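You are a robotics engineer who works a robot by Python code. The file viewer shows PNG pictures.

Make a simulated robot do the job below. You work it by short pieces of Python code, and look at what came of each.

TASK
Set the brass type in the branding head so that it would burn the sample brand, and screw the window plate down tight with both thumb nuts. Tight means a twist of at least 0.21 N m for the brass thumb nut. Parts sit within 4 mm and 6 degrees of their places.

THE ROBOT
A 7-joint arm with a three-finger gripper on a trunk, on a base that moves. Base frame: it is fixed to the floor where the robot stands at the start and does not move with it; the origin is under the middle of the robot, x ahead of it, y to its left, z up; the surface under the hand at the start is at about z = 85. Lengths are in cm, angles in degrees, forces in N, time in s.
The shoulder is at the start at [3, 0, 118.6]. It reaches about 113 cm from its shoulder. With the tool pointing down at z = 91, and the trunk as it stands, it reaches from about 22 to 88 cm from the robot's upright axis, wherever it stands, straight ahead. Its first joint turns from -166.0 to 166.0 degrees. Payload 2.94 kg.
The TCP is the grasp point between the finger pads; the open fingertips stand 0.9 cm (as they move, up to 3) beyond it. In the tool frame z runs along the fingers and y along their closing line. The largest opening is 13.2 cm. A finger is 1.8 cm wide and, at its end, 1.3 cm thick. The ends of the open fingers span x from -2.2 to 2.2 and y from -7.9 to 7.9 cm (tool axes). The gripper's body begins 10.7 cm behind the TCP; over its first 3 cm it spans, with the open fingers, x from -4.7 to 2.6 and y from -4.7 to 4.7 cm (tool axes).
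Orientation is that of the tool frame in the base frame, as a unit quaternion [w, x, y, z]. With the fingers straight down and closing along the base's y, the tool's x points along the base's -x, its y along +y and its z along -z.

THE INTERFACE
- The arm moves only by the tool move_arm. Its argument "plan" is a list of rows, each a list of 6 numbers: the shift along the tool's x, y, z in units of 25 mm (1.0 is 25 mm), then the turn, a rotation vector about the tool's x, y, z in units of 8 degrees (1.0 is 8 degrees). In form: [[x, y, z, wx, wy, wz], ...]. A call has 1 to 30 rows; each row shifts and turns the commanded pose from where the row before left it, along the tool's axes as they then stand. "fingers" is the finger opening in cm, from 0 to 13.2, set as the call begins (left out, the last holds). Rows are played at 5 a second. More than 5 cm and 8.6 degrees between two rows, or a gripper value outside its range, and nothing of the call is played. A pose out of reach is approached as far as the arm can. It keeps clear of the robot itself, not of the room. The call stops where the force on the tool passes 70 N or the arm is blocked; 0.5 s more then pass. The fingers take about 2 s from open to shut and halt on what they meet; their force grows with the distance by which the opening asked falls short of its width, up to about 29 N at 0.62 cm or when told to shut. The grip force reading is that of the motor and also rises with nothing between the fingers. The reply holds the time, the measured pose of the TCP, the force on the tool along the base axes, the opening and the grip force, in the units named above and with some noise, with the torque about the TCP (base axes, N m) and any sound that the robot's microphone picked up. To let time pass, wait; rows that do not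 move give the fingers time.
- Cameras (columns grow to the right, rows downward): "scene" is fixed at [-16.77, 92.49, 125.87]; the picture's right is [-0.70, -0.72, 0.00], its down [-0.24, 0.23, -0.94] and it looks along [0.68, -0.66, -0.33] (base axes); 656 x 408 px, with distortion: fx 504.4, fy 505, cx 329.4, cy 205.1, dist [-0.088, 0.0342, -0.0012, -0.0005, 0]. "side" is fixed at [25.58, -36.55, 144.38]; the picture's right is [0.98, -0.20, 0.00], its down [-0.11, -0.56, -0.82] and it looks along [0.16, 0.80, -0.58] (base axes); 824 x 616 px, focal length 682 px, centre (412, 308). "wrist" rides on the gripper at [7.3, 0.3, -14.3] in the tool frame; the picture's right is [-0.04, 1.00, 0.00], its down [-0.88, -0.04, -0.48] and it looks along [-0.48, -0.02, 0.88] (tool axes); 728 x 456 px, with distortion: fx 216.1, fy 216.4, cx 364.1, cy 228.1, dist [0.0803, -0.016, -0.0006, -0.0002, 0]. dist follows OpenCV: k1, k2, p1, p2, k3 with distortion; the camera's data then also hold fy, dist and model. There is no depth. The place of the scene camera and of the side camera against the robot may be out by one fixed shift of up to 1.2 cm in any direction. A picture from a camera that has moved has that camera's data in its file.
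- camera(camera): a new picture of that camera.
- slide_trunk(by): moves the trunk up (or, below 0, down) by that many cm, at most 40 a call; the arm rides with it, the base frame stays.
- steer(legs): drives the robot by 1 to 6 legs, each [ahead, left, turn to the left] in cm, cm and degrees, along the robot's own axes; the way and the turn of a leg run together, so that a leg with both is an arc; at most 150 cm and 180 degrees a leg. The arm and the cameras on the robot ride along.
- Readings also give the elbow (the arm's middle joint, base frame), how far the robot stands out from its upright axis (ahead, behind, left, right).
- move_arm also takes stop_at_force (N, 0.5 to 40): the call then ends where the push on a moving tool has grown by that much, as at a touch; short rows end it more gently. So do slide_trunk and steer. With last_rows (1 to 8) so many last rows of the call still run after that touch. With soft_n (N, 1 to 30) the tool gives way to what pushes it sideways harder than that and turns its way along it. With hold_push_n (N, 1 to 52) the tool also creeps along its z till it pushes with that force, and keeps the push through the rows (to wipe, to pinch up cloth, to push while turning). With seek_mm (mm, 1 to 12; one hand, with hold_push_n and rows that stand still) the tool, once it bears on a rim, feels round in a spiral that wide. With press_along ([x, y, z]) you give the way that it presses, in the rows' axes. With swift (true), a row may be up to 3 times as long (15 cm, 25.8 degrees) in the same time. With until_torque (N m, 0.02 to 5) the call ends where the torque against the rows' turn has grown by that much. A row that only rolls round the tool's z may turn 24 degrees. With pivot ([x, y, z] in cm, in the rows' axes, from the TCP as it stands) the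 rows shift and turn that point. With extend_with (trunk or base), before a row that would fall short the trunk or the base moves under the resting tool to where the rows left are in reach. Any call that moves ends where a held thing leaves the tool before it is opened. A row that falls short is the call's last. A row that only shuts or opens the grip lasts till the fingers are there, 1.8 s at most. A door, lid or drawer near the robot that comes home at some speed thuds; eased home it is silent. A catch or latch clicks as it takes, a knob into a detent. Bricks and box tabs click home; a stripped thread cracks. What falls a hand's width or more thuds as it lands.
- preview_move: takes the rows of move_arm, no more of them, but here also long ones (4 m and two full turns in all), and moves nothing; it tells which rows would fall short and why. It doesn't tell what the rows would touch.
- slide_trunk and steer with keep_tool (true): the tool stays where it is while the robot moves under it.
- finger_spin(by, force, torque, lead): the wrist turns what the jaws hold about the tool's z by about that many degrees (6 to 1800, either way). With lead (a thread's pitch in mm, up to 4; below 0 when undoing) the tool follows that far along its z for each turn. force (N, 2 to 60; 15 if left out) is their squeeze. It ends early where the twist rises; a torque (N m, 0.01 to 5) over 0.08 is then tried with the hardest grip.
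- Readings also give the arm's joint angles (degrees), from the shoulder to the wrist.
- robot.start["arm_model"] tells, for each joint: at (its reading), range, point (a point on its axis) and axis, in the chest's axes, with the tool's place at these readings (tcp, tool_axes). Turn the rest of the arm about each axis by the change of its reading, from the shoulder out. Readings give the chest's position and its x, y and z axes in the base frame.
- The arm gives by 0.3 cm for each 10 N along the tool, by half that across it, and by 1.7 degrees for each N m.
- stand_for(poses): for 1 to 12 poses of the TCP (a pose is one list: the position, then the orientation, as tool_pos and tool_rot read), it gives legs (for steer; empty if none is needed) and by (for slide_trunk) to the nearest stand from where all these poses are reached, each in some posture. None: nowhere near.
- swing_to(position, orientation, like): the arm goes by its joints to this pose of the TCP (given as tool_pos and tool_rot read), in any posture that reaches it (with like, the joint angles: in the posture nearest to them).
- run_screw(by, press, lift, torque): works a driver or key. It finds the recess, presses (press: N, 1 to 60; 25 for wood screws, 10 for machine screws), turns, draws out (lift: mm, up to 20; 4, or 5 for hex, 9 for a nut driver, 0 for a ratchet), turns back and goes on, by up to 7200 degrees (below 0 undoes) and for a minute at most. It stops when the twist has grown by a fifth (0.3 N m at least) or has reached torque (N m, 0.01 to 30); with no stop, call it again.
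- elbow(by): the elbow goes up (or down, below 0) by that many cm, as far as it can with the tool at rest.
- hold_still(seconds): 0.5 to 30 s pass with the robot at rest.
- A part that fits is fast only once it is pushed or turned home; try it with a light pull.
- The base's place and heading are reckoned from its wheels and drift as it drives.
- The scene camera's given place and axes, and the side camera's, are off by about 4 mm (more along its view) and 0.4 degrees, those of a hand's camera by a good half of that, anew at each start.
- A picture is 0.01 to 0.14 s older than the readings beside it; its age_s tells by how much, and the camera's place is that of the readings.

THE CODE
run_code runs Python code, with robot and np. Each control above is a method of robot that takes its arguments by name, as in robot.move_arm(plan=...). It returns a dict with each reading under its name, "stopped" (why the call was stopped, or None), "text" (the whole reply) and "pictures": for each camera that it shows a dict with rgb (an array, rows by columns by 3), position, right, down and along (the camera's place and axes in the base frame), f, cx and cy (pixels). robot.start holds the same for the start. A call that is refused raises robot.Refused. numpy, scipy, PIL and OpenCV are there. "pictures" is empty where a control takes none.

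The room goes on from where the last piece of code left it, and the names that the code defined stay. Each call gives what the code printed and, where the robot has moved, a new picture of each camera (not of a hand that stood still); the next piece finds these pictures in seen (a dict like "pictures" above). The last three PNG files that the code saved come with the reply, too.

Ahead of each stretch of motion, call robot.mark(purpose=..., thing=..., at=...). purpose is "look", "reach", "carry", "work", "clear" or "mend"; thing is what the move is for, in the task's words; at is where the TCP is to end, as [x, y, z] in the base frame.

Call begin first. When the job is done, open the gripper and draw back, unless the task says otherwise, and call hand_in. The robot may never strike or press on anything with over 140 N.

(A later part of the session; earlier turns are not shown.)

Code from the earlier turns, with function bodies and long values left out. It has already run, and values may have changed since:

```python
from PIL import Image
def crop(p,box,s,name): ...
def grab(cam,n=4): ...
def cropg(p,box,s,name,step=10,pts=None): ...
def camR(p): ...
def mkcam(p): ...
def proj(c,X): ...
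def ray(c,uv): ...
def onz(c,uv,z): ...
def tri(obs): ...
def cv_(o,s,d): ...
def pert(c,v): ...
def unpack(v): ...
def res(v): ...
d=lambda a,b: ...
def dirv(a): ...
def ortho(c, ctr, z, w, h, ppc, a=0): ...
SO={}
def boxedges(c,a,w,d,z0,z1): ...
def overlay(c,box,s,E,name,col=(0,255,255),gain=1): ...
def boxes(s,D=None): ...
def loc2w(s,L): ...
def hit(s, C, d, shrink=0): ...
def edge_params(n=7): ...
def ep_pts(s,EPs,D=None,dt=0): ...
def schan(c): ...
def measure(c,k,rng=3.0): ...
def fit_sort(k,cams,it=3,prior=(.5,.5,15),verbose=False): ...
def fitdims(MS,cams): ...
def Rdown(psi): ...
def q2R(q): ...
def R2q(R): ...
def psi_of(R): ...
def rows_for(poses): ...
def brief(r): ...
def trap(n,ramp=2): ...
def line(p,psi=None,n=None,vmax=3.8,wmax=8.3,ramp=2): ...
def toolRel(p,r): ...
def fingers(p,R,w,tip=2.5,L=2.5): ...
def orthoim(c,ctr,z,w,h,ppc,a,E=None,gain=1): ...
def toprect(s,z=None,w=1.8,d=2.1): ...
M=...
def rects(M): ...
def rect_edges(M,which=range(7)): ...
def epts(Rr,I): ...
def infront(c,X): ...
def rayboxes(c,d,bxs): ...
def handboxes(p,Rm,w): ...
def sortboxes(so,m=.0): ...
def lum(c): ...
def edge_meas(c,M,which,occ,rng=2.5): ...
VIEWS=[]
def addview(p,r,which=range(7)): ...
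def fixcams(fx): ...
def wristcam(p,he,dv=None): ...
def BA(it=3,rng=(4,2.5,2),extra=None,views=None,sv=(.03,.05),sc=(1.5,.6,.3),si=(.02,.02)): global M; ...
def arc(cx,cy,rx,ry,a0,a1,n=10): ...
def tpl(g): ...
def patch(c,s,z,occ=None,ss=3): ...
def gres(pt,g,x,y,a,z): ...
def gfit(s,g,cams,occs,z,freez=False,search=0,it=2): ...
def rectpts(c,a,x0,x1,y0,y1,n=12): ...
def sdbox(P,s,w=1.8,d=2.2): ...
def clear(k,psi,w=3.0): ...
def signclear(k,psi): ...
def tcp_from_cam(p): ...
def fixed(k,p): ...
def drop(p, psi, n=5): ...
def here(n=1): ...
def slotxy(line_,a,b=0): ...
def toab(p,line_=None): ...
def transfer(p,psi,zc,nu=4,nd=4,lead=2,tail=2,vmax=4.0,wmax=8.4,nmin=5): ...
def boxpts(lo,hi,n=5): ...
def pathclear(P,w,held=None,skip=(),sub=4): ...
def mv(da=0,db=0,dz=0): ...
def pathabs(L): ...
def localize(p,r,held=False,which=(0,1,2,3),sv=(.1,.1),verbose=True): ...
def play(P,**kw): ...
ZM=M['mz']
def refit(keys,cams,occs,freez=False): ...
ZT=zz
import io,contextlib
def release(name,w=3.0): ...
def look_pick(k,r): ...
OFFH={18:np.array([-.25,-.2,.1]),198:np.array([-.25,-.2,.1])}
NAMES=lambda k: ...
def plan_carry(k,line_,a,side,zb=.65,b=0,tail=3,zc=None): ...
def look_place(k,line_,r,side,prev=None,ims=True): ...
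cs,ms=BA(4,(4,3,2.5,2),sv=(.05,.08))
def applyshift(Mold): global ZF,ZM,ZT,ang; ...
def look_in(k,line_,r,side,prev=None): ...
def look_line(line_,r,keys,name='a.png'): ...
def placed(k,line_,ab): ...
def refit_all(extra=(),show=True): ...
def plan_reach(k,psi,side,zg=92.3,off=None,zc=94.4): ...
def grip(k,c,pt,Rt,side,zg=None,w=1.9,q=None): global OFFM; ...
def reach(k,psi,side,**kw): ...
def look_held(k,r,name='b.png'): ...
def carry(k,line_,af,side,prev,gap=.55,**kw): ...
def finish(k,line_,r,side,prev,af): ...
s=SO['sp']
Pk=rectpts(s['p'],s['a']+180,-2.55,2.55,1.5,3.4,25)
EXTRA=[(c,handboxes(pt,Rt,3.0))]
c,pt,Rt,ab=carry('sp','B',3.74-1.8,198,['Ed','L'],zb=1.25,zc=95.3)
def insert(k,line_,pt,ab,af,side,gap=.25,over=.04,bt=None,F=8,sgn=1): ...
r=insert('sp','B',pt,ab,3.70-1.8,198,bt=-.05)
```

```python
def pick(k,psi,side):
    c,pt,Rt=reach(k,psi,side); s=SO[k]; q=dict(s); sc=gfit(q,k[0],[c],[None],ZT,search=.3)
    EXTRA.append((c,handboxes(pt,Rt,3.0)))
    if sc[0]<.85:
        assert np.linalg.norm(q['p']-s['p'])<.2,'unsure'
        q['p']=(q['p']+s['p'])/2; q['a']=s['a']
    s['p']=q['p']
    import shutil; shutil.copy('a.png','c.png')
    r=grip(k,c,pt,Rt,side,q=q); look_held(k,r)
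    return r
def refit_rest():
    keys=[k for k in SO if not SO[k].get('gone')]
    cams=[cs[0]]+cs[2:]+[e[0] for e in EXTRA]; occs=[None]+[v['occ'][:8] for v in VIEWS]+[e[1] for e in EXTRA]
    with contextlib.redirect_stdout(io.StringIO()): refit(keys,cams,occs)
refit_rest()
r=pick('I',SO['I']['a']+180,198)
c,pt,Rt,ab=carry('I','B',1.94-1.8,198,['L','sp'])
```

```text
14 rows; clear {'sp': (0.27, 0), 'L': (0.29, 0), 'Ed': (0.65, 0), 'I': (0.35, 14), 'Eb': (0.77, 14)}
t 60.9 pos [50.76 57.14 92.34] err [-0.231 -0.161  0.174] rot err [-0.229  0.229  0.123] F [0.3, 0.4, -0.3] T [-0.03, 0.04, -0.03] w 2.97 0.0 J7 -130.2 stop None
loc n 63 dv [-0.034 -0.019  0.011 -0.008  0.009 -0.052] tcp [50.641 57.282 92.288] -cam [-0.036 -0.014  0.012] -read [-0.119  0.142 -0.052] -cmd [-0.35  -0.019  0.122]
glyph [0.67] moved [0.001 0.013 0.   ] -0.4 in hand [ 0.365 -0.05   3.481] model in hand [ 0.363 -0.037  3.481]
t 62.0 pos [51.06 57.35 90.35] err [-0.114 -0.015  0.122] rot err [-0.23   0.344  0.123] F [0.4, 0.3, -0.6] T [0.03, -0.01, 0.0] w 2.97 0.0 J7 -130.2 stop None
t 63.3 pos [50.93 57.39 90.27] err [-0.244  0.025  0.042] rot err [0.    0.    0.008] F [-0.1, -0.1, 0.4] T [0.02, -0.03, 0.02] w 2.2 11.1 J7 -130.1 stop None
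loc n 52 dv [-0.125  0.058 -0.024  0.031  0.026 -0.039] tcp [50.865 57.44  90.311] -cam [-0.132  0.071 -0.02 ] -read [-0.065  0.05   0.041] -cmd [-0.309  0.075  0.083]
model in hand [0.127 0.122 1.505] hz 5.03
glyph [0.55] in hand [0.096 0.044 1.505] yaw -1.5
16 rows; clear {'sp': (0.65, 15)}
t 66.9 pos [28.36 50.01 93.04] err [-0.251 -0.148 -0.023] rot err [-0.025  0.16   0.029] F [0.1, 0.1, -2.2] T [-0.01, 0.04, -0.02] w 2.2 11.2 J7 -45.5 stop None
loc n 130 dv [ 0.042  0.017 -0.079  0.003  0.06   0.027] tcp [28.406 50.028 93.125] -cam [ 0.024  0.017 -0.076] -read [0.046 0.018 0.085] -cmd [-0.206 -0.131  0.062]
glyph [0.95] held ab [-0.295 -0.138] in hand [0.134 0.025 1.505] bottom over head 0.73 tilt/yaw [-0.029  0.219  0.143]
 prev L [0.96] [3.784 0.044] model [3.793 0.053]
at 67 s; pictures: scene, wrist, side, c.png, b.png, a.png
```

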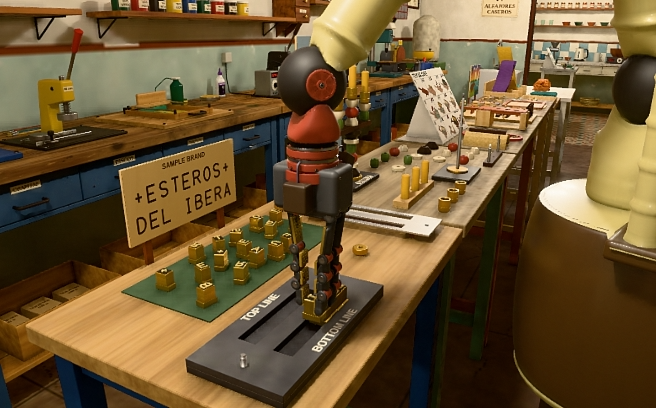

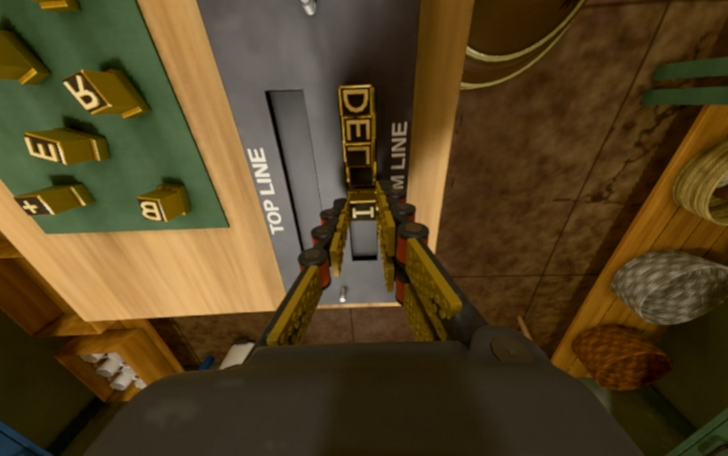

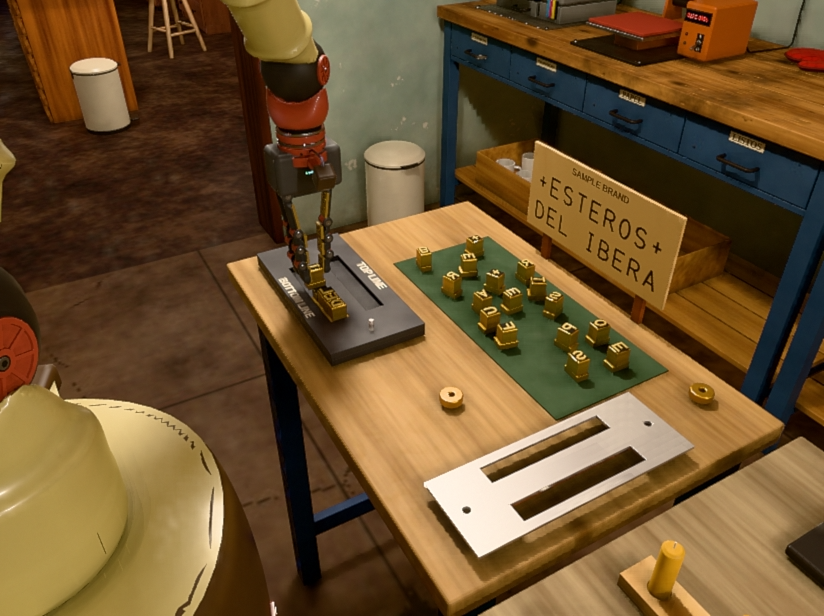

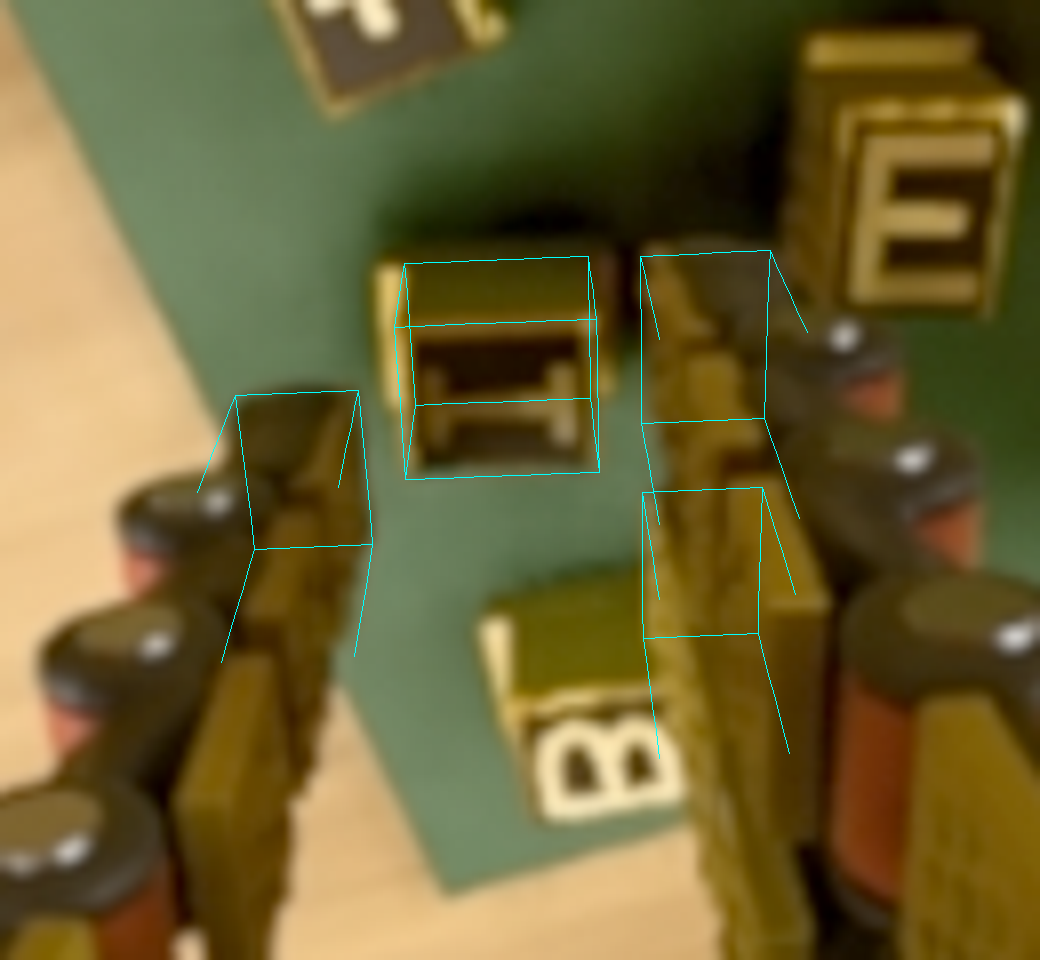

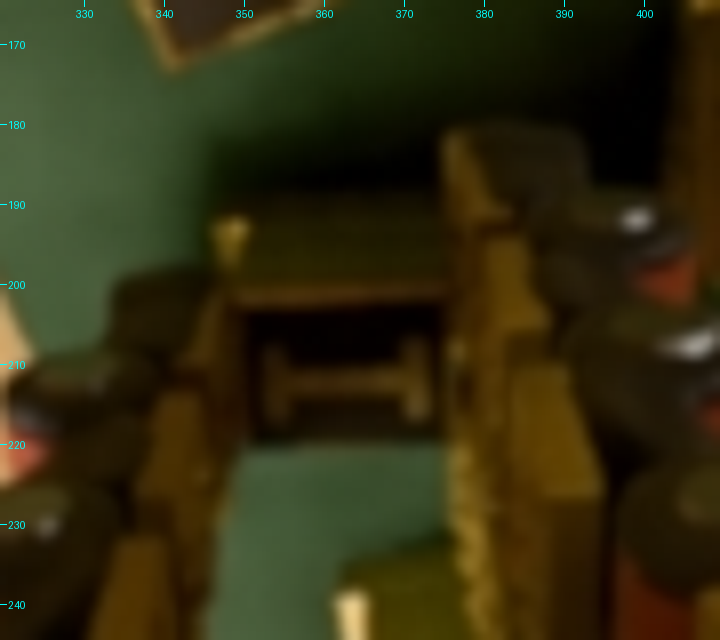

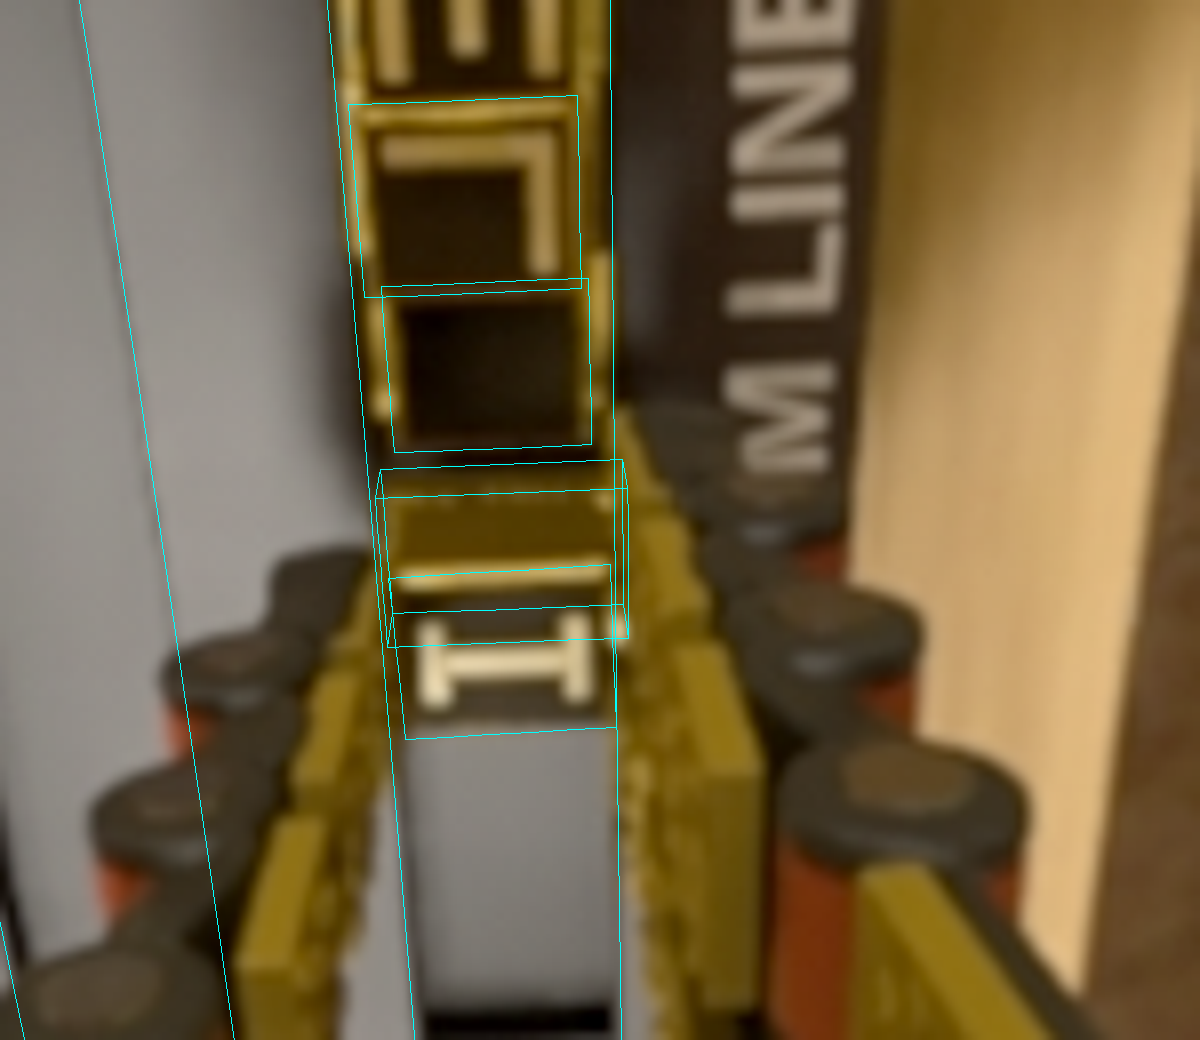

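```python
r=insert('I','B',pt,ab,.18,198,bt=-.03)
assert finish('I','B',r,198,['L','sp'],.18)
import shutil; shutil.copy('b.png','d.png')
refit_rest()
r=pick('B',SO['B']['a']+180,198)
c,pt,Rt,ab=carry('B','B',toab(SO['I']['p'])[0]-1.8,198,['L','I'])
Image.open('d.png').save('d.png')
```

```text
t 68.7 pos [28.75 49.62 91.43] err [-0.124 -0.082  0.094] rot err [0.134 0.185 0.029] F [-0.1, 0.6, -1.3] T [0.03, 0.02, -0.06] w 2.2 10.7 J7 -46.0 stop None
loc n 123 dv [ 0.02   0.009 -0.003 -0.03   0.073  0.041] tcp [28.661 49.687 91.413] -cam [-0.003  0.001 -0.005] -read [-0.089  0.067 -0.017] -cmd [-0.213 -0.016  0.077]
glyph [0.95] held ab [ 0.105 -0.   ] in hand [0.133 0.026 1.505] bottom over head -0.99 tilt/yaw [0.076 0.19  0.147]
t 69.7 pos [28.76 49.55 91.49] err [-0.114 -0.152  0.154] rot err [-0.093  0.067  0.029] F [0.4, -0.1, -0.7] T [-0.01, 0.01, -0.02] w 2.94 0.1 J7 -45.8 stop None
loc n 129 dv [ 0.068  0.148  0.008  0.02   0.08  -0.058] tcp [28.716 49.544 91.394] -cam [0.055 0.155 0.013] -read [-0.044 -0.006 -0.096] -cmd [-0.158 -0.158  0.059]
  L [0.98] [3.806 0.04 ] -0.6
  I [0.96] [ 0.208 -0.036] -0.0
17 rows; clear {'sp': (0.16, 0), 'I': (0.18, 0), 'L': (0.75, 0), 'B': (0.35, 17)}
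t 73.4 pos [46.74 56.15 92.35] err [-0.073 -0.05   0.172] rot err [-0.236  0.099  0.012] F [-0.4, -1.0, 0.3] T [-0.04, 0.02, 0.02] w 2.94 0.0 J7 44.3 stop None
loc n 138 dv [ 0.083 -0.063 -0.107  0.058  0.084  0.054] tcp [46.7   56.08  92.332] -cam [ 0.061 -0.042 -0.117] -read [-0.04  -0.07  -0.018] -cmd [-0.113 -0.121  0.154]
glyph [0.72] moved [ 0.003 -0.049  0.   ] 0.7 in hand [0.384 0.112 3.528] model in hand [0.381 0.161 3.528]
t 74.6 pos [46.41 56.21 90.14] err [-0.187 -0.079 -0.056] rot err [-0.122  0.107  0.127] F [-0.1, 0.4, -0.3] T [0.03, 0.0, 0.0] w 2.94 0.1 J7 44.4 stop None
t 76.2 pos [46.45 56.25 90.16] err [-0.147 -0.039 -0.036] rot err [ 0.122 -0.107  0.127] F [-0.4, -0.3, 0.6] T [0.02, -0.02, -0.01] w 2.18 11.4 J7 44.5 stop None
loc n 97 dv [ 0.063 -0.084 -0.098  0.096  0.143  0.043] tcp [46.47  56.166 90.19 ] -cam [ 0.026 -0.055 -0.115] -read [ 0.02  -0.084  0.03 ] -cmd [-0.127 -0.123 -0.006]
model in hand [0.186 0.011 1.384] hz 4.91
glyph [0.74] in hand [0.168 0.032 1.384] yaw -2.6
19 rows; clear {'I': (0.26, 18)}
t 80.3 pos [28.07 52.05 92.84] err [-0.072  0.047 -0.025] rot err [-0.16  -0.026 -0.291] F [0.3, 0.2, -1.1] T [0.03, -0.02, 0.02] w 2.18 11.0 J7 -43.4 stop None
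loc n 143 dv [0.086 0.079 0.073 0.006 0.053 0.027] tcp [27.932 51.946 92.927] -cam [0.069 0.08  0.075] -read [-0.138 -0.104  0.087] -cmd [-0.21  -0.057  0.062]
glyph [0.95] held ab [-2.219  0.02 ] in hand [0.176 0.018 1.385] bottom over head 0.65 tilt/yaw [-0.198 -0.035 -0.092]
 prev L [0.98] [3.805 0.041] model [3.806 0.04 ]
 prev I [0.96] [ 0.218 -0.042] model [ 0.208 -0.036]
at 80 s; pictures: scene, wrist, side, b.png, a.png, d.png
```

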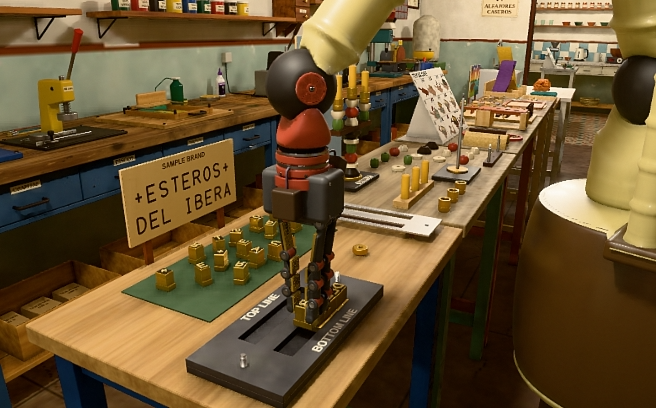

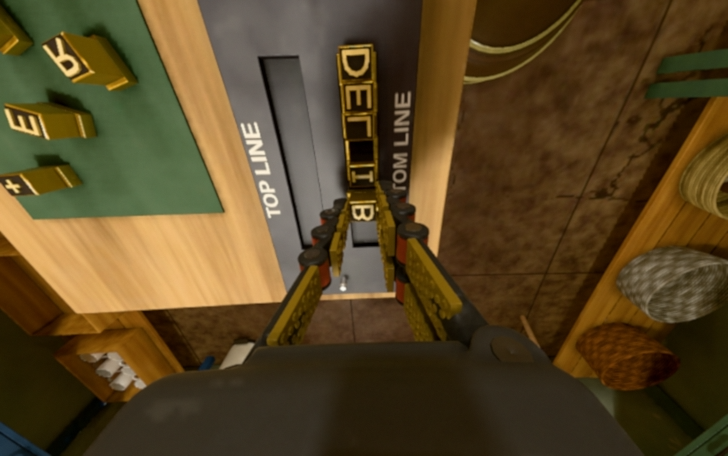

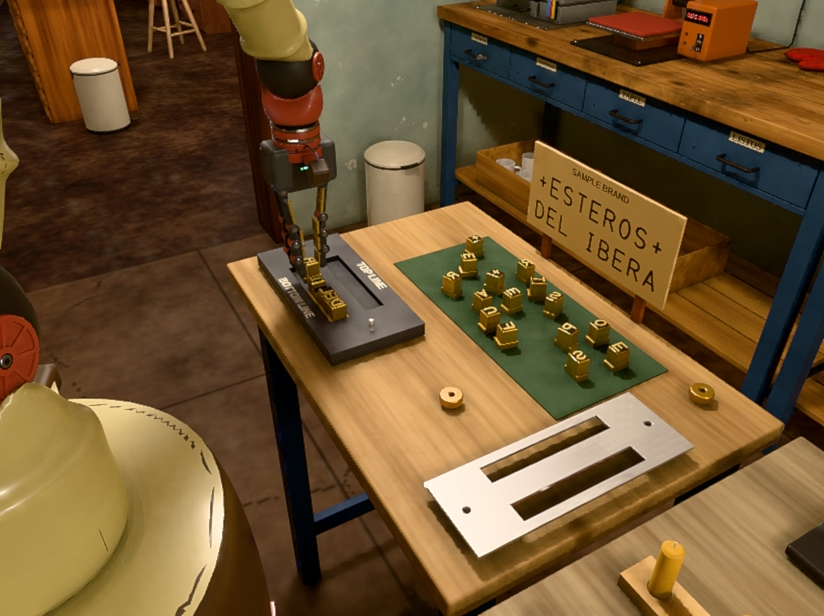

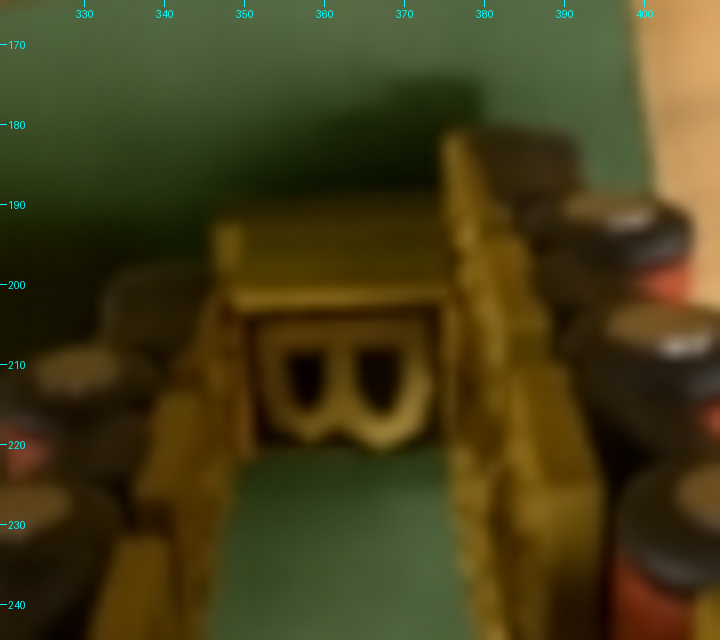

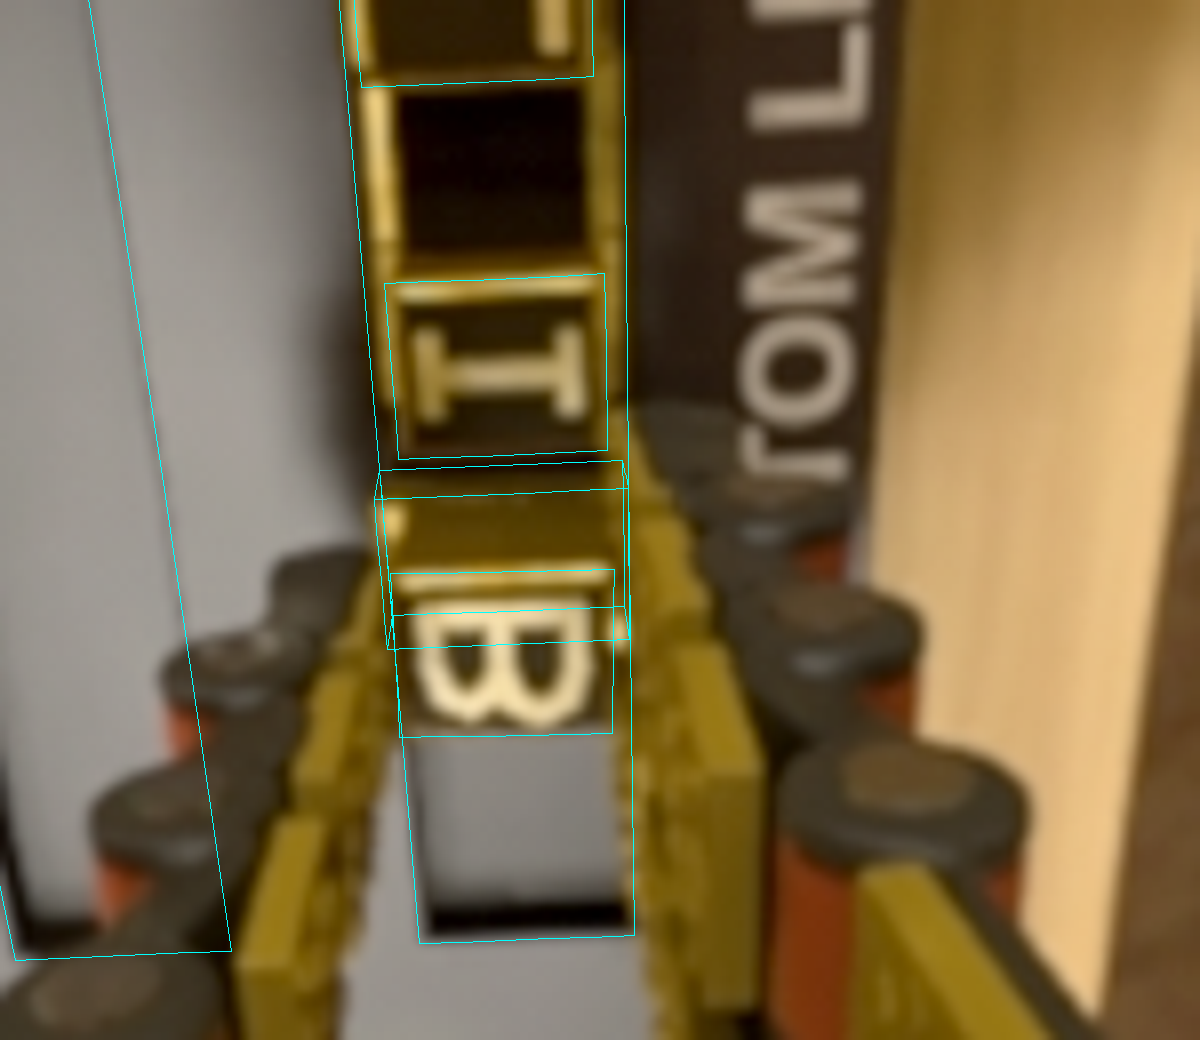

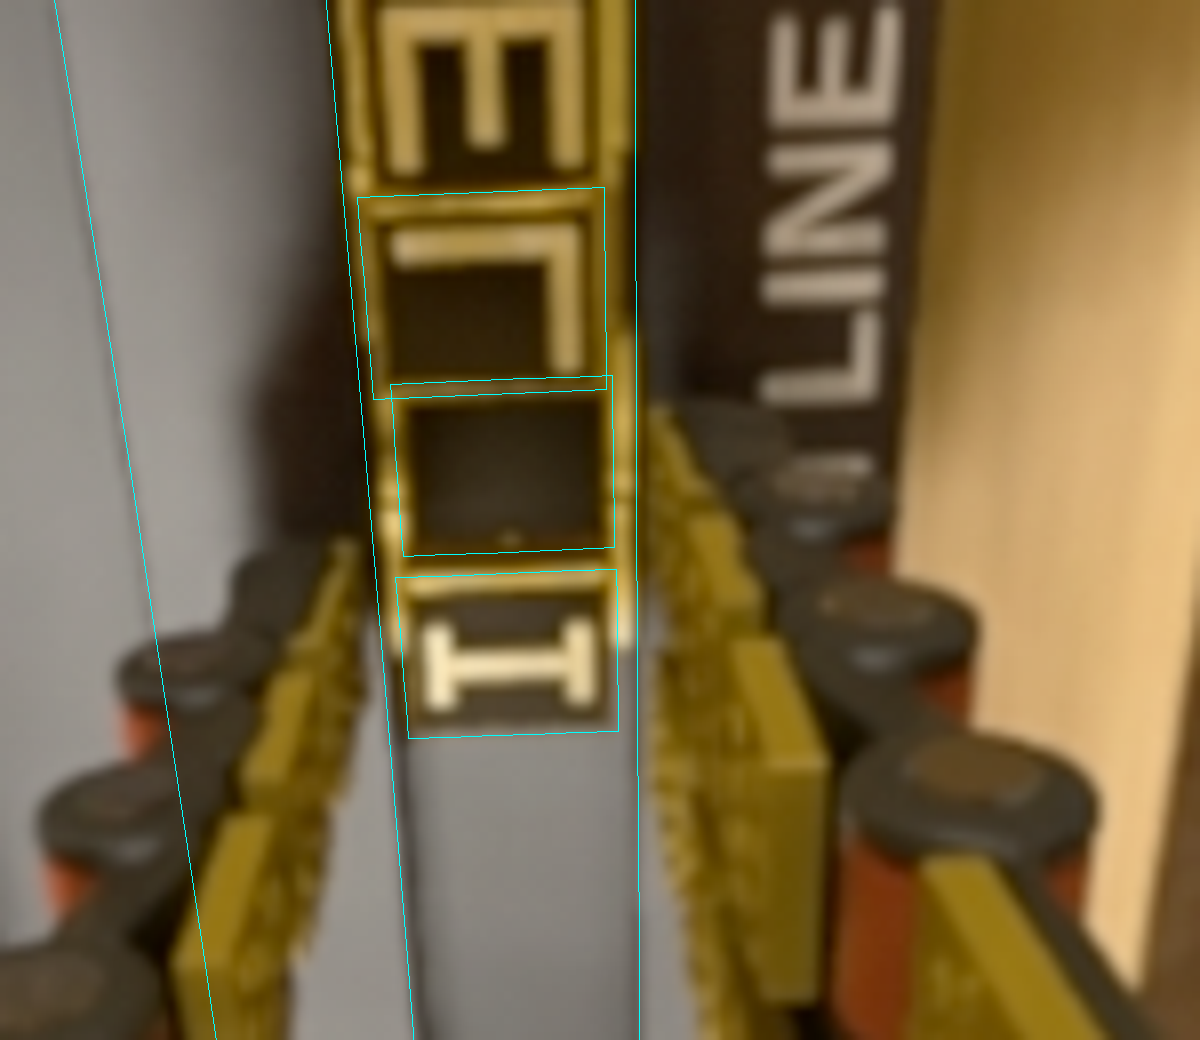

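```python
r=insert('B','B',pt,ab,.218-1.8,198,bt=-.05)
assert finish('B','B',r,198,['L','I'],-1.58)
shutil.copy('b.png','d.png')
refit_rest(); OFFH[18]=OFFH[198].copy()
r=pick('Eb',SO['Eb']['a'],18)
c,pt,Rt,ab=carry('Eb','B',toab(SO['B']['p'])[0]-1.8,18,['I','B'])
Image.open('d.png').save('d.png')
```

```text
t 82.4 pos [28.1  51.37 91.2 ] err [-0.185  0.032 -0.015] rot err [-0.093  0.067 -0.291] F [-1.0, 1.8, -0.9] T [0.04, 0.02, 0.01] w 2.18 11.0 J7 -43.9 stop None
loc n 133 dv [ 0.001 -0.01  -0.068  0.003  0.087  0.042] tcp [28.082 51.379 91.308] -cam [-0.026 -0.011 -0.065] -read [-0.018  0.009  0.108] -cmd [-0.203  0.041  0.094]
glyph [0.94] held ab [-1.635 -0.015] in hand [0.174 0.018 1.385] bottom over head -0.97 tilt/yaw [-0.188 -0.013 -0.097]
 prev I [0.97] [ 0.211 -0.014] model [ 0.208 -0.036]
t 83.2 pos [28.09 51.32 91.35] err [-0.195 -0.018  0.135] rot err [-0.253  0.042  0.282] F [0.6, 0.2, -0.1] T [0.02, 0.01, 0.02] w 2.98 0.1 J7 -44.4 stop None
loc n 134 dv [ 0.086  0.015 -0.122 -0.029  0.076 -0.002] tcp [28.06  51.297 91.338] -cam [ 0.067  0.008 -0.123] -read [-0.03  -0.023 -0.012] -cmd [-0.225 -0.041  0.123]
  L [0.97] [3.807 0.041] -0.7
  I [0.96] [ 0.201 -0.02 ] 0.6
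  B [0.96] [-1.58  -0.039] -0.8
11 rows; clear {'sp': (0.52, 0), 'I': (0.2, 0), 'B': (0.18, 0), 'Eb': (0.35, 11)}
t 85.8 pos [52.96 52.79 92.19] err [-0.028 -0.057  0.044] rot err [-0.082 -0.08   0.059] F [-0.2, 0.1, 0.3] T [0.01, -0.02, 0.01] w 2.98 0.1 J7 -41.7 stop None
loc n 193 dv [ 0.036  0.068  0.051 -0.078 -0.031 -0.043] tcp [52.874 52.874 92.221] -cam [0.05  0.048 0.041] -read [-0.086  0.084  0.031] -cmd [-0.114  0.027  0.075]
glyph [0.96] moved [ 0.01  -0.039  0.   ] -1.3 in hand [0.052 0.009 3.415] model in hand [0.013 0.02  3.415]
t 86.9 pos [52.91 52.59 90.28] err [-0.084 -0.084  0.005] rot err [-0.082 -0.08   0.059] F [-0.2, 0.6, 0.1] T [0.0, 0.0, 0.03] w 2.98 0.0 J7 -41.8 stop None
t 88.5 pos [53.02 52.76 90.26] err [ 0.026  0.086 -0.015] rot err [-0.162  0.002  0.059] F [0.0, -0.1, 0.2] T [0.02, 0.0, 0.0] w 2.22 11.5 J7 -41.8 stop None
loc n 168 dv [-0.016  0.056  0.021 -0.12   0.021 -0.086] tcp [52.866 52.649 90.327] -cam [-0.01   0.025  0.006] -read [-0.154 -0.111  0.067] -cmd [-0.129 -0.026  0.052]
model in hand [-0.17  0.    1.52] hz 5.05
glyph [0.86] in hand [-0.22   0.032  1.52 ] yaw -1.5
26 rows; clear {'B': (0.4, 25)}
t 94.5 pos [27.49 53.58 93.23] err [-0.067 -0.022  0.228] rot err [0.135 0.186 0.122] F [-0.7, 0.2, -2.1] T [0.02, -0.01, 0.01] w 2.22 11.6 J7 136.9 stop None
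loc n 138 dv [ 0.087 -0.162  0.064 -0.068  0.047  0.066] tcp [27.394 53.359 93.114] -cam [ 0.083 -0.177  0.071] -read [-0.096 -0.221 -0.116] -cmd [-0.163 -0.242  0.111]
glyph [0.8] held ab [-3.7   -0.014] in hand [-0.216  0.029  1.52 ] bottom over head 0.7 tilt/yaw [0.12  0.453 0.136]
 prev I [0.96] [0.08  0.021] model [ 0.201 -0.02 ]
 prev B None [-1.58  -0.039] model [-1.58  -0.039]
at 95 s; pictures: scene, wrist, side, b.png, a.png, d.png
```

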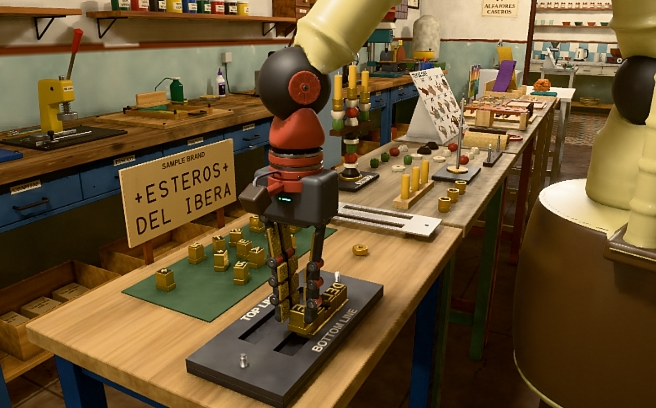

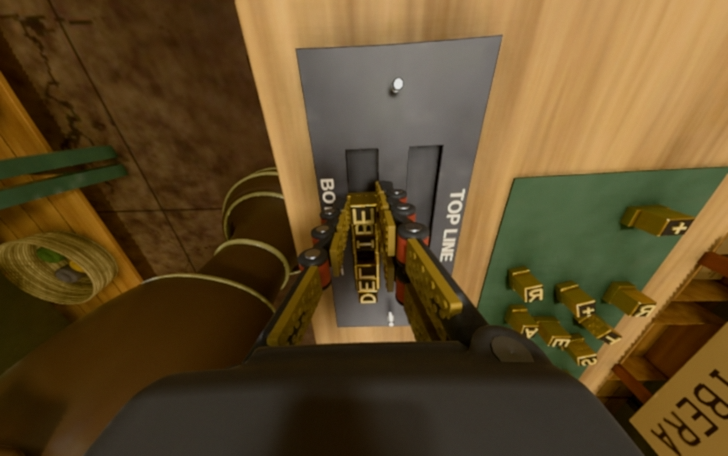

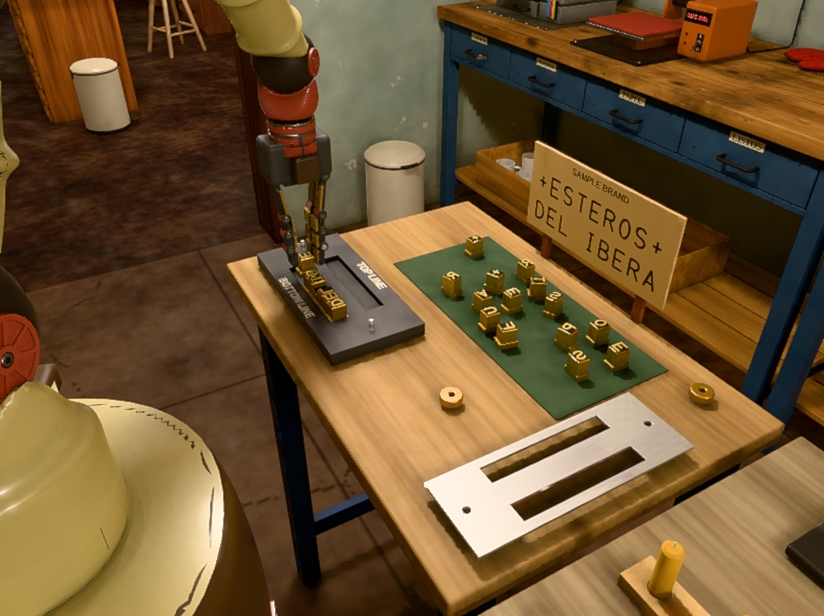

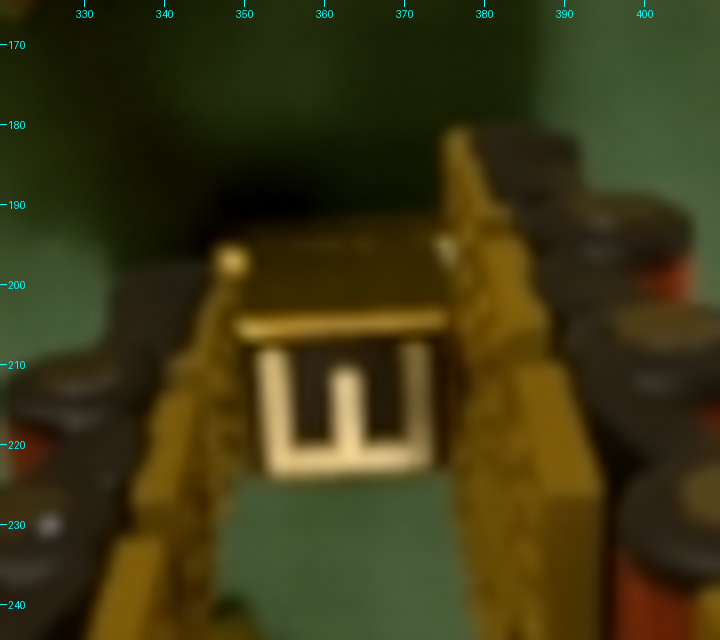

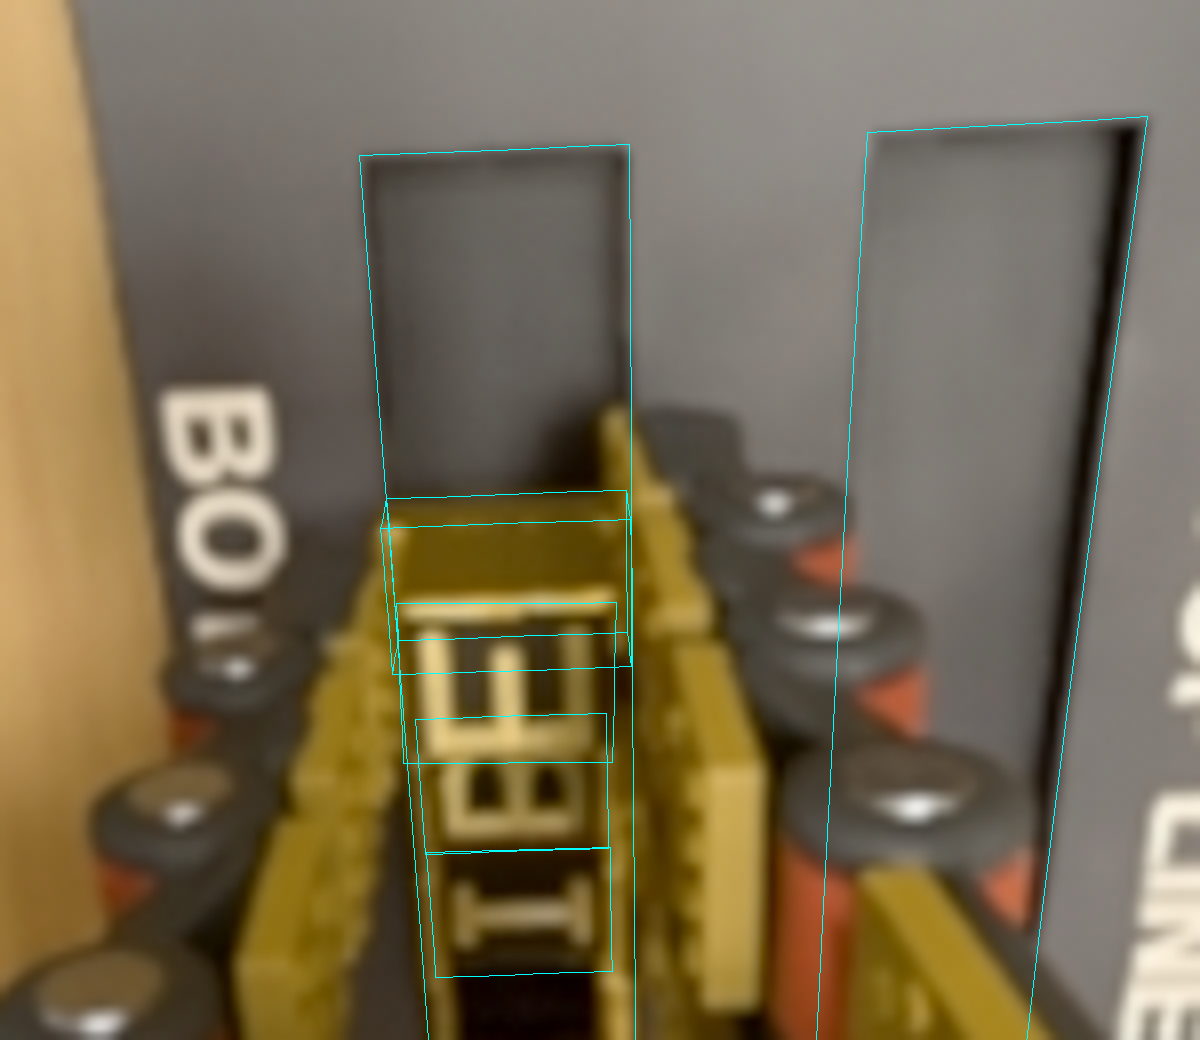

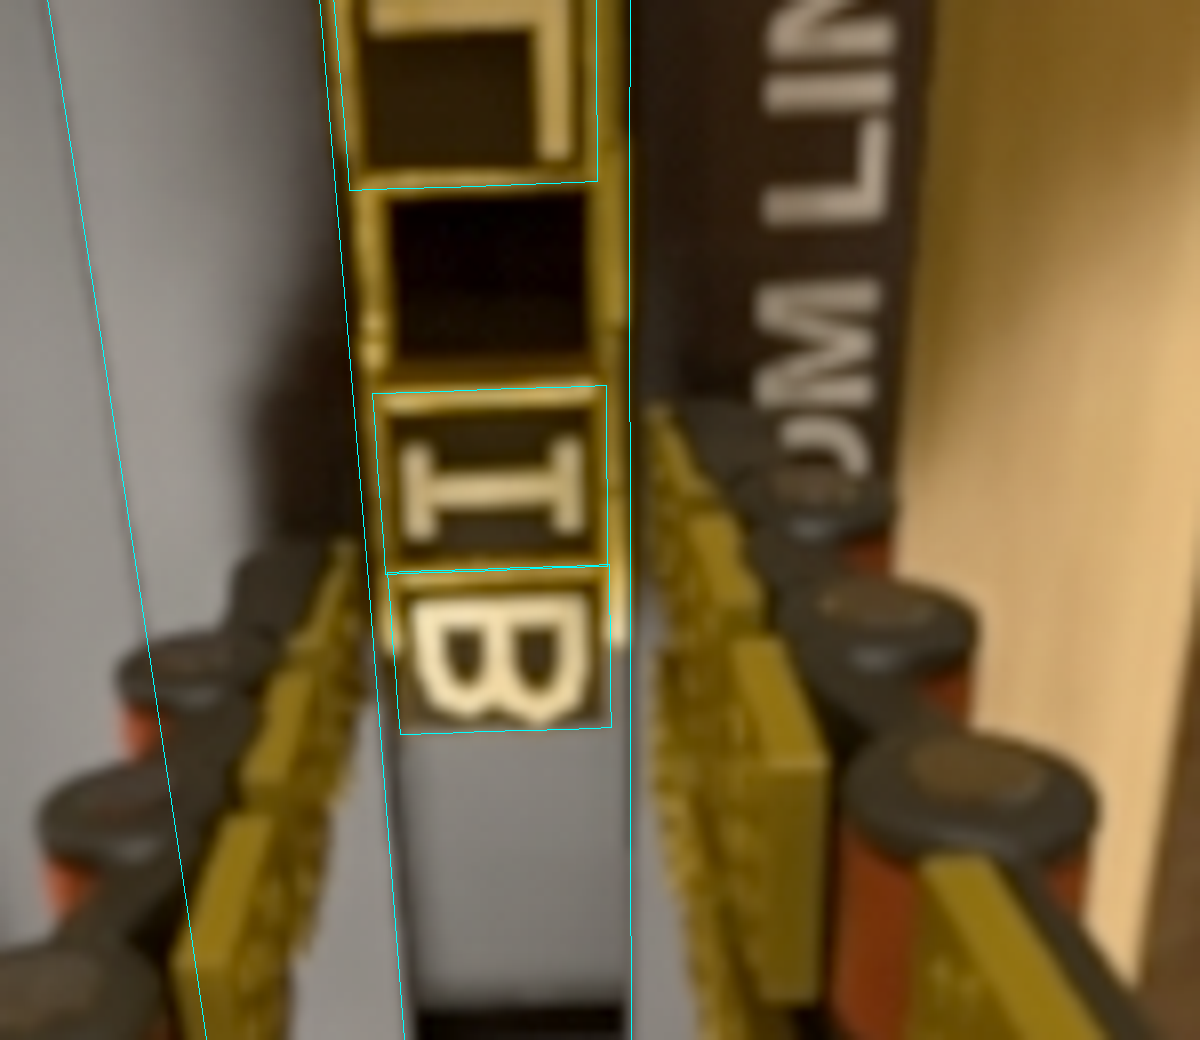

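```python
r=insert('Eb','B',pt,ab,-3.50,18,bt=.035,gap=.2)
assert finish('Eb','B',r,18,['I','B'],-3.5)
shutil.copy('b.png','d.png')
refit_rest()
r=pick('Rb',SO['Rb']['a'],18)
c,pt,Rt,ab=carry('Rb','B',-5.3,18,['I','B'],gap=.45)
Image.open('d.png').save('d.png')
```

```text
t 96.6 pos [27.57 53.21 91.37] err [-0.109 -0.179  0.066] rot err [0.135 0.186 0.122] F [0.9, -0.5, -0.8] T [-0.01, 0.02, -0.05] w 2.22 10.8 J7 136.6 stop None
loc n 137 dv [-0.005  0.039  0.042  0.005  0.105  0.141] tcp [27.494 53.091 91.331] -cam [-0.014  0.045  0.038] -read [-0.076 -0.119 -0.039] -cmd [-0.185 -0.298  0.027]
glyph [0.8] held ab [-3.404 -0.002] in hand [-0.227  0.03   1.52 ] bottom over head -1.08 tilt/yaw [0.125 0.48  0.123]
 prev B [0.9] [-1.722 -0.037] model [-1.58  -0.039]
t 97.5 pos [27.61 53.26 91.4 ] err [-0.069 -0.129  0.096] rot err [0.042 0.253 0.122] F [-0.1, 0.2, -0.4] T [-0.01, 0.02, 0.01] w 2.96 0.1 J7 136.6 stop None
loc n 131 dv [ 0.132 -0.178 -0.074 -0.031  0.143 -0.015] tcp [27.528 53.139 91.365] -cam [ 0.094 -0.186 -0.075] -read [-0.082 -0.121 -0.035] -cmd [-0.15  -0.25   0.062]
  I [0.98] [ 0.034 -0.013] 0.9
  B [0.92] [-1.728 -0.036] -0.5
  Eb [0.93] [-3.564  0.035] -0.5
18 rows; clear {'Eb': (0.18, 0), 'B': (0.35, 0), 'Rb': (0.35, 18)}
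t 101.4 pos [48.95 47.78 92.39] err [0.003 0.098 0.165] rot err [0.219 0.066 0.054] F [-0.3, 0.5, -0.1] T [0.0, 0.0, 0.03] w 2.96 0.1 J7 12.3 stop None
loc n 186 dv [-0.024 -0.055 -0.116  0.115  0.054  0.037] tcp [48.84  47.718 92.313] -cam [-0.04  -0.022 -0.114] -read [-0.11  -0.062 -0.077] -cmd [-0.107  0.036  0.087]
glyph [0.76] moved [-0.061  0.012  0.   ] -0.2 in hand [-0.066  0.056  3.507] model in hand [-0.11   0.013  3.507]
t 102.5 pos [48.85 47.77 90.3 ] err [-0.063  0.094  0.037] rot err [-0.033  0.11  -0.089] F [0.1, 0.3, 0.2] T [-0.02, -0.03, 0.01] w 2.96 0.0 J7 12.4 stop None
t 103.9 pos [48.84 47.75 90.33] err [-0.073  0.074  0.067] rot err [-0.066  0.219 -0.089] F [0.5, -0.4, 0.0] T [0.01, -0.02, 0.0] w 2.2 12.0 J7 12.4 stop None
loc n 160 dv [ 0.074 -0.041  0.009 -0.002  0.009  0.052] tcp [48.816 47.59  90.264] -cam [ 0.068 -0.036  0.008] -read [-0.024 -0.16  -0.066] -cmd [-0.097 -0.086  0.002]
model in hand [-0.183  0.131  1.458] hz 4.99
glyph [0.69] in hand [-0.19   0.03   1.458] yaw -1.7
20 rows; clear {'Eb': (0.34, 19)}
t on row -1.27
t 106.0 pos [42.5  49.92 95.83] err [-0.015 -0.042 -0.07 ] rot err [-0.229 -0.006  0.242] F [0.4, 0.2, 0.6] T [-0.01, 0.02, -0.03] w 1.88 0.0 J7 48.9 stop stopped in row 9: the held thing left the tool; the commanded pose is now the measured one
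Traceback (most recent call last):
  File "code42", line 7, in <module>
    c,pt,Rt,ab=carry('Rb','B',-5.3,18,['I','B'],gap=.45)
               ~~~~~^^^^^^^^^^^^^^^^^^^^^^^^^^^^^^^^^^^^
  File "code34", line 11, in carry
    robot.mark(purpose='carry',thing=NAMES(k),at=[*map(float,slotxy(line_,af)),91.3]); r=play(P); assert 2.1<r['gripper_width']<2.35
                                                                                                         ^^^^^^^^^^^^^^^^^^^^^^^^^^^
AssertionError
at 106 s; pictures: scene, wrist, side, a.png, c.png, b.png
```

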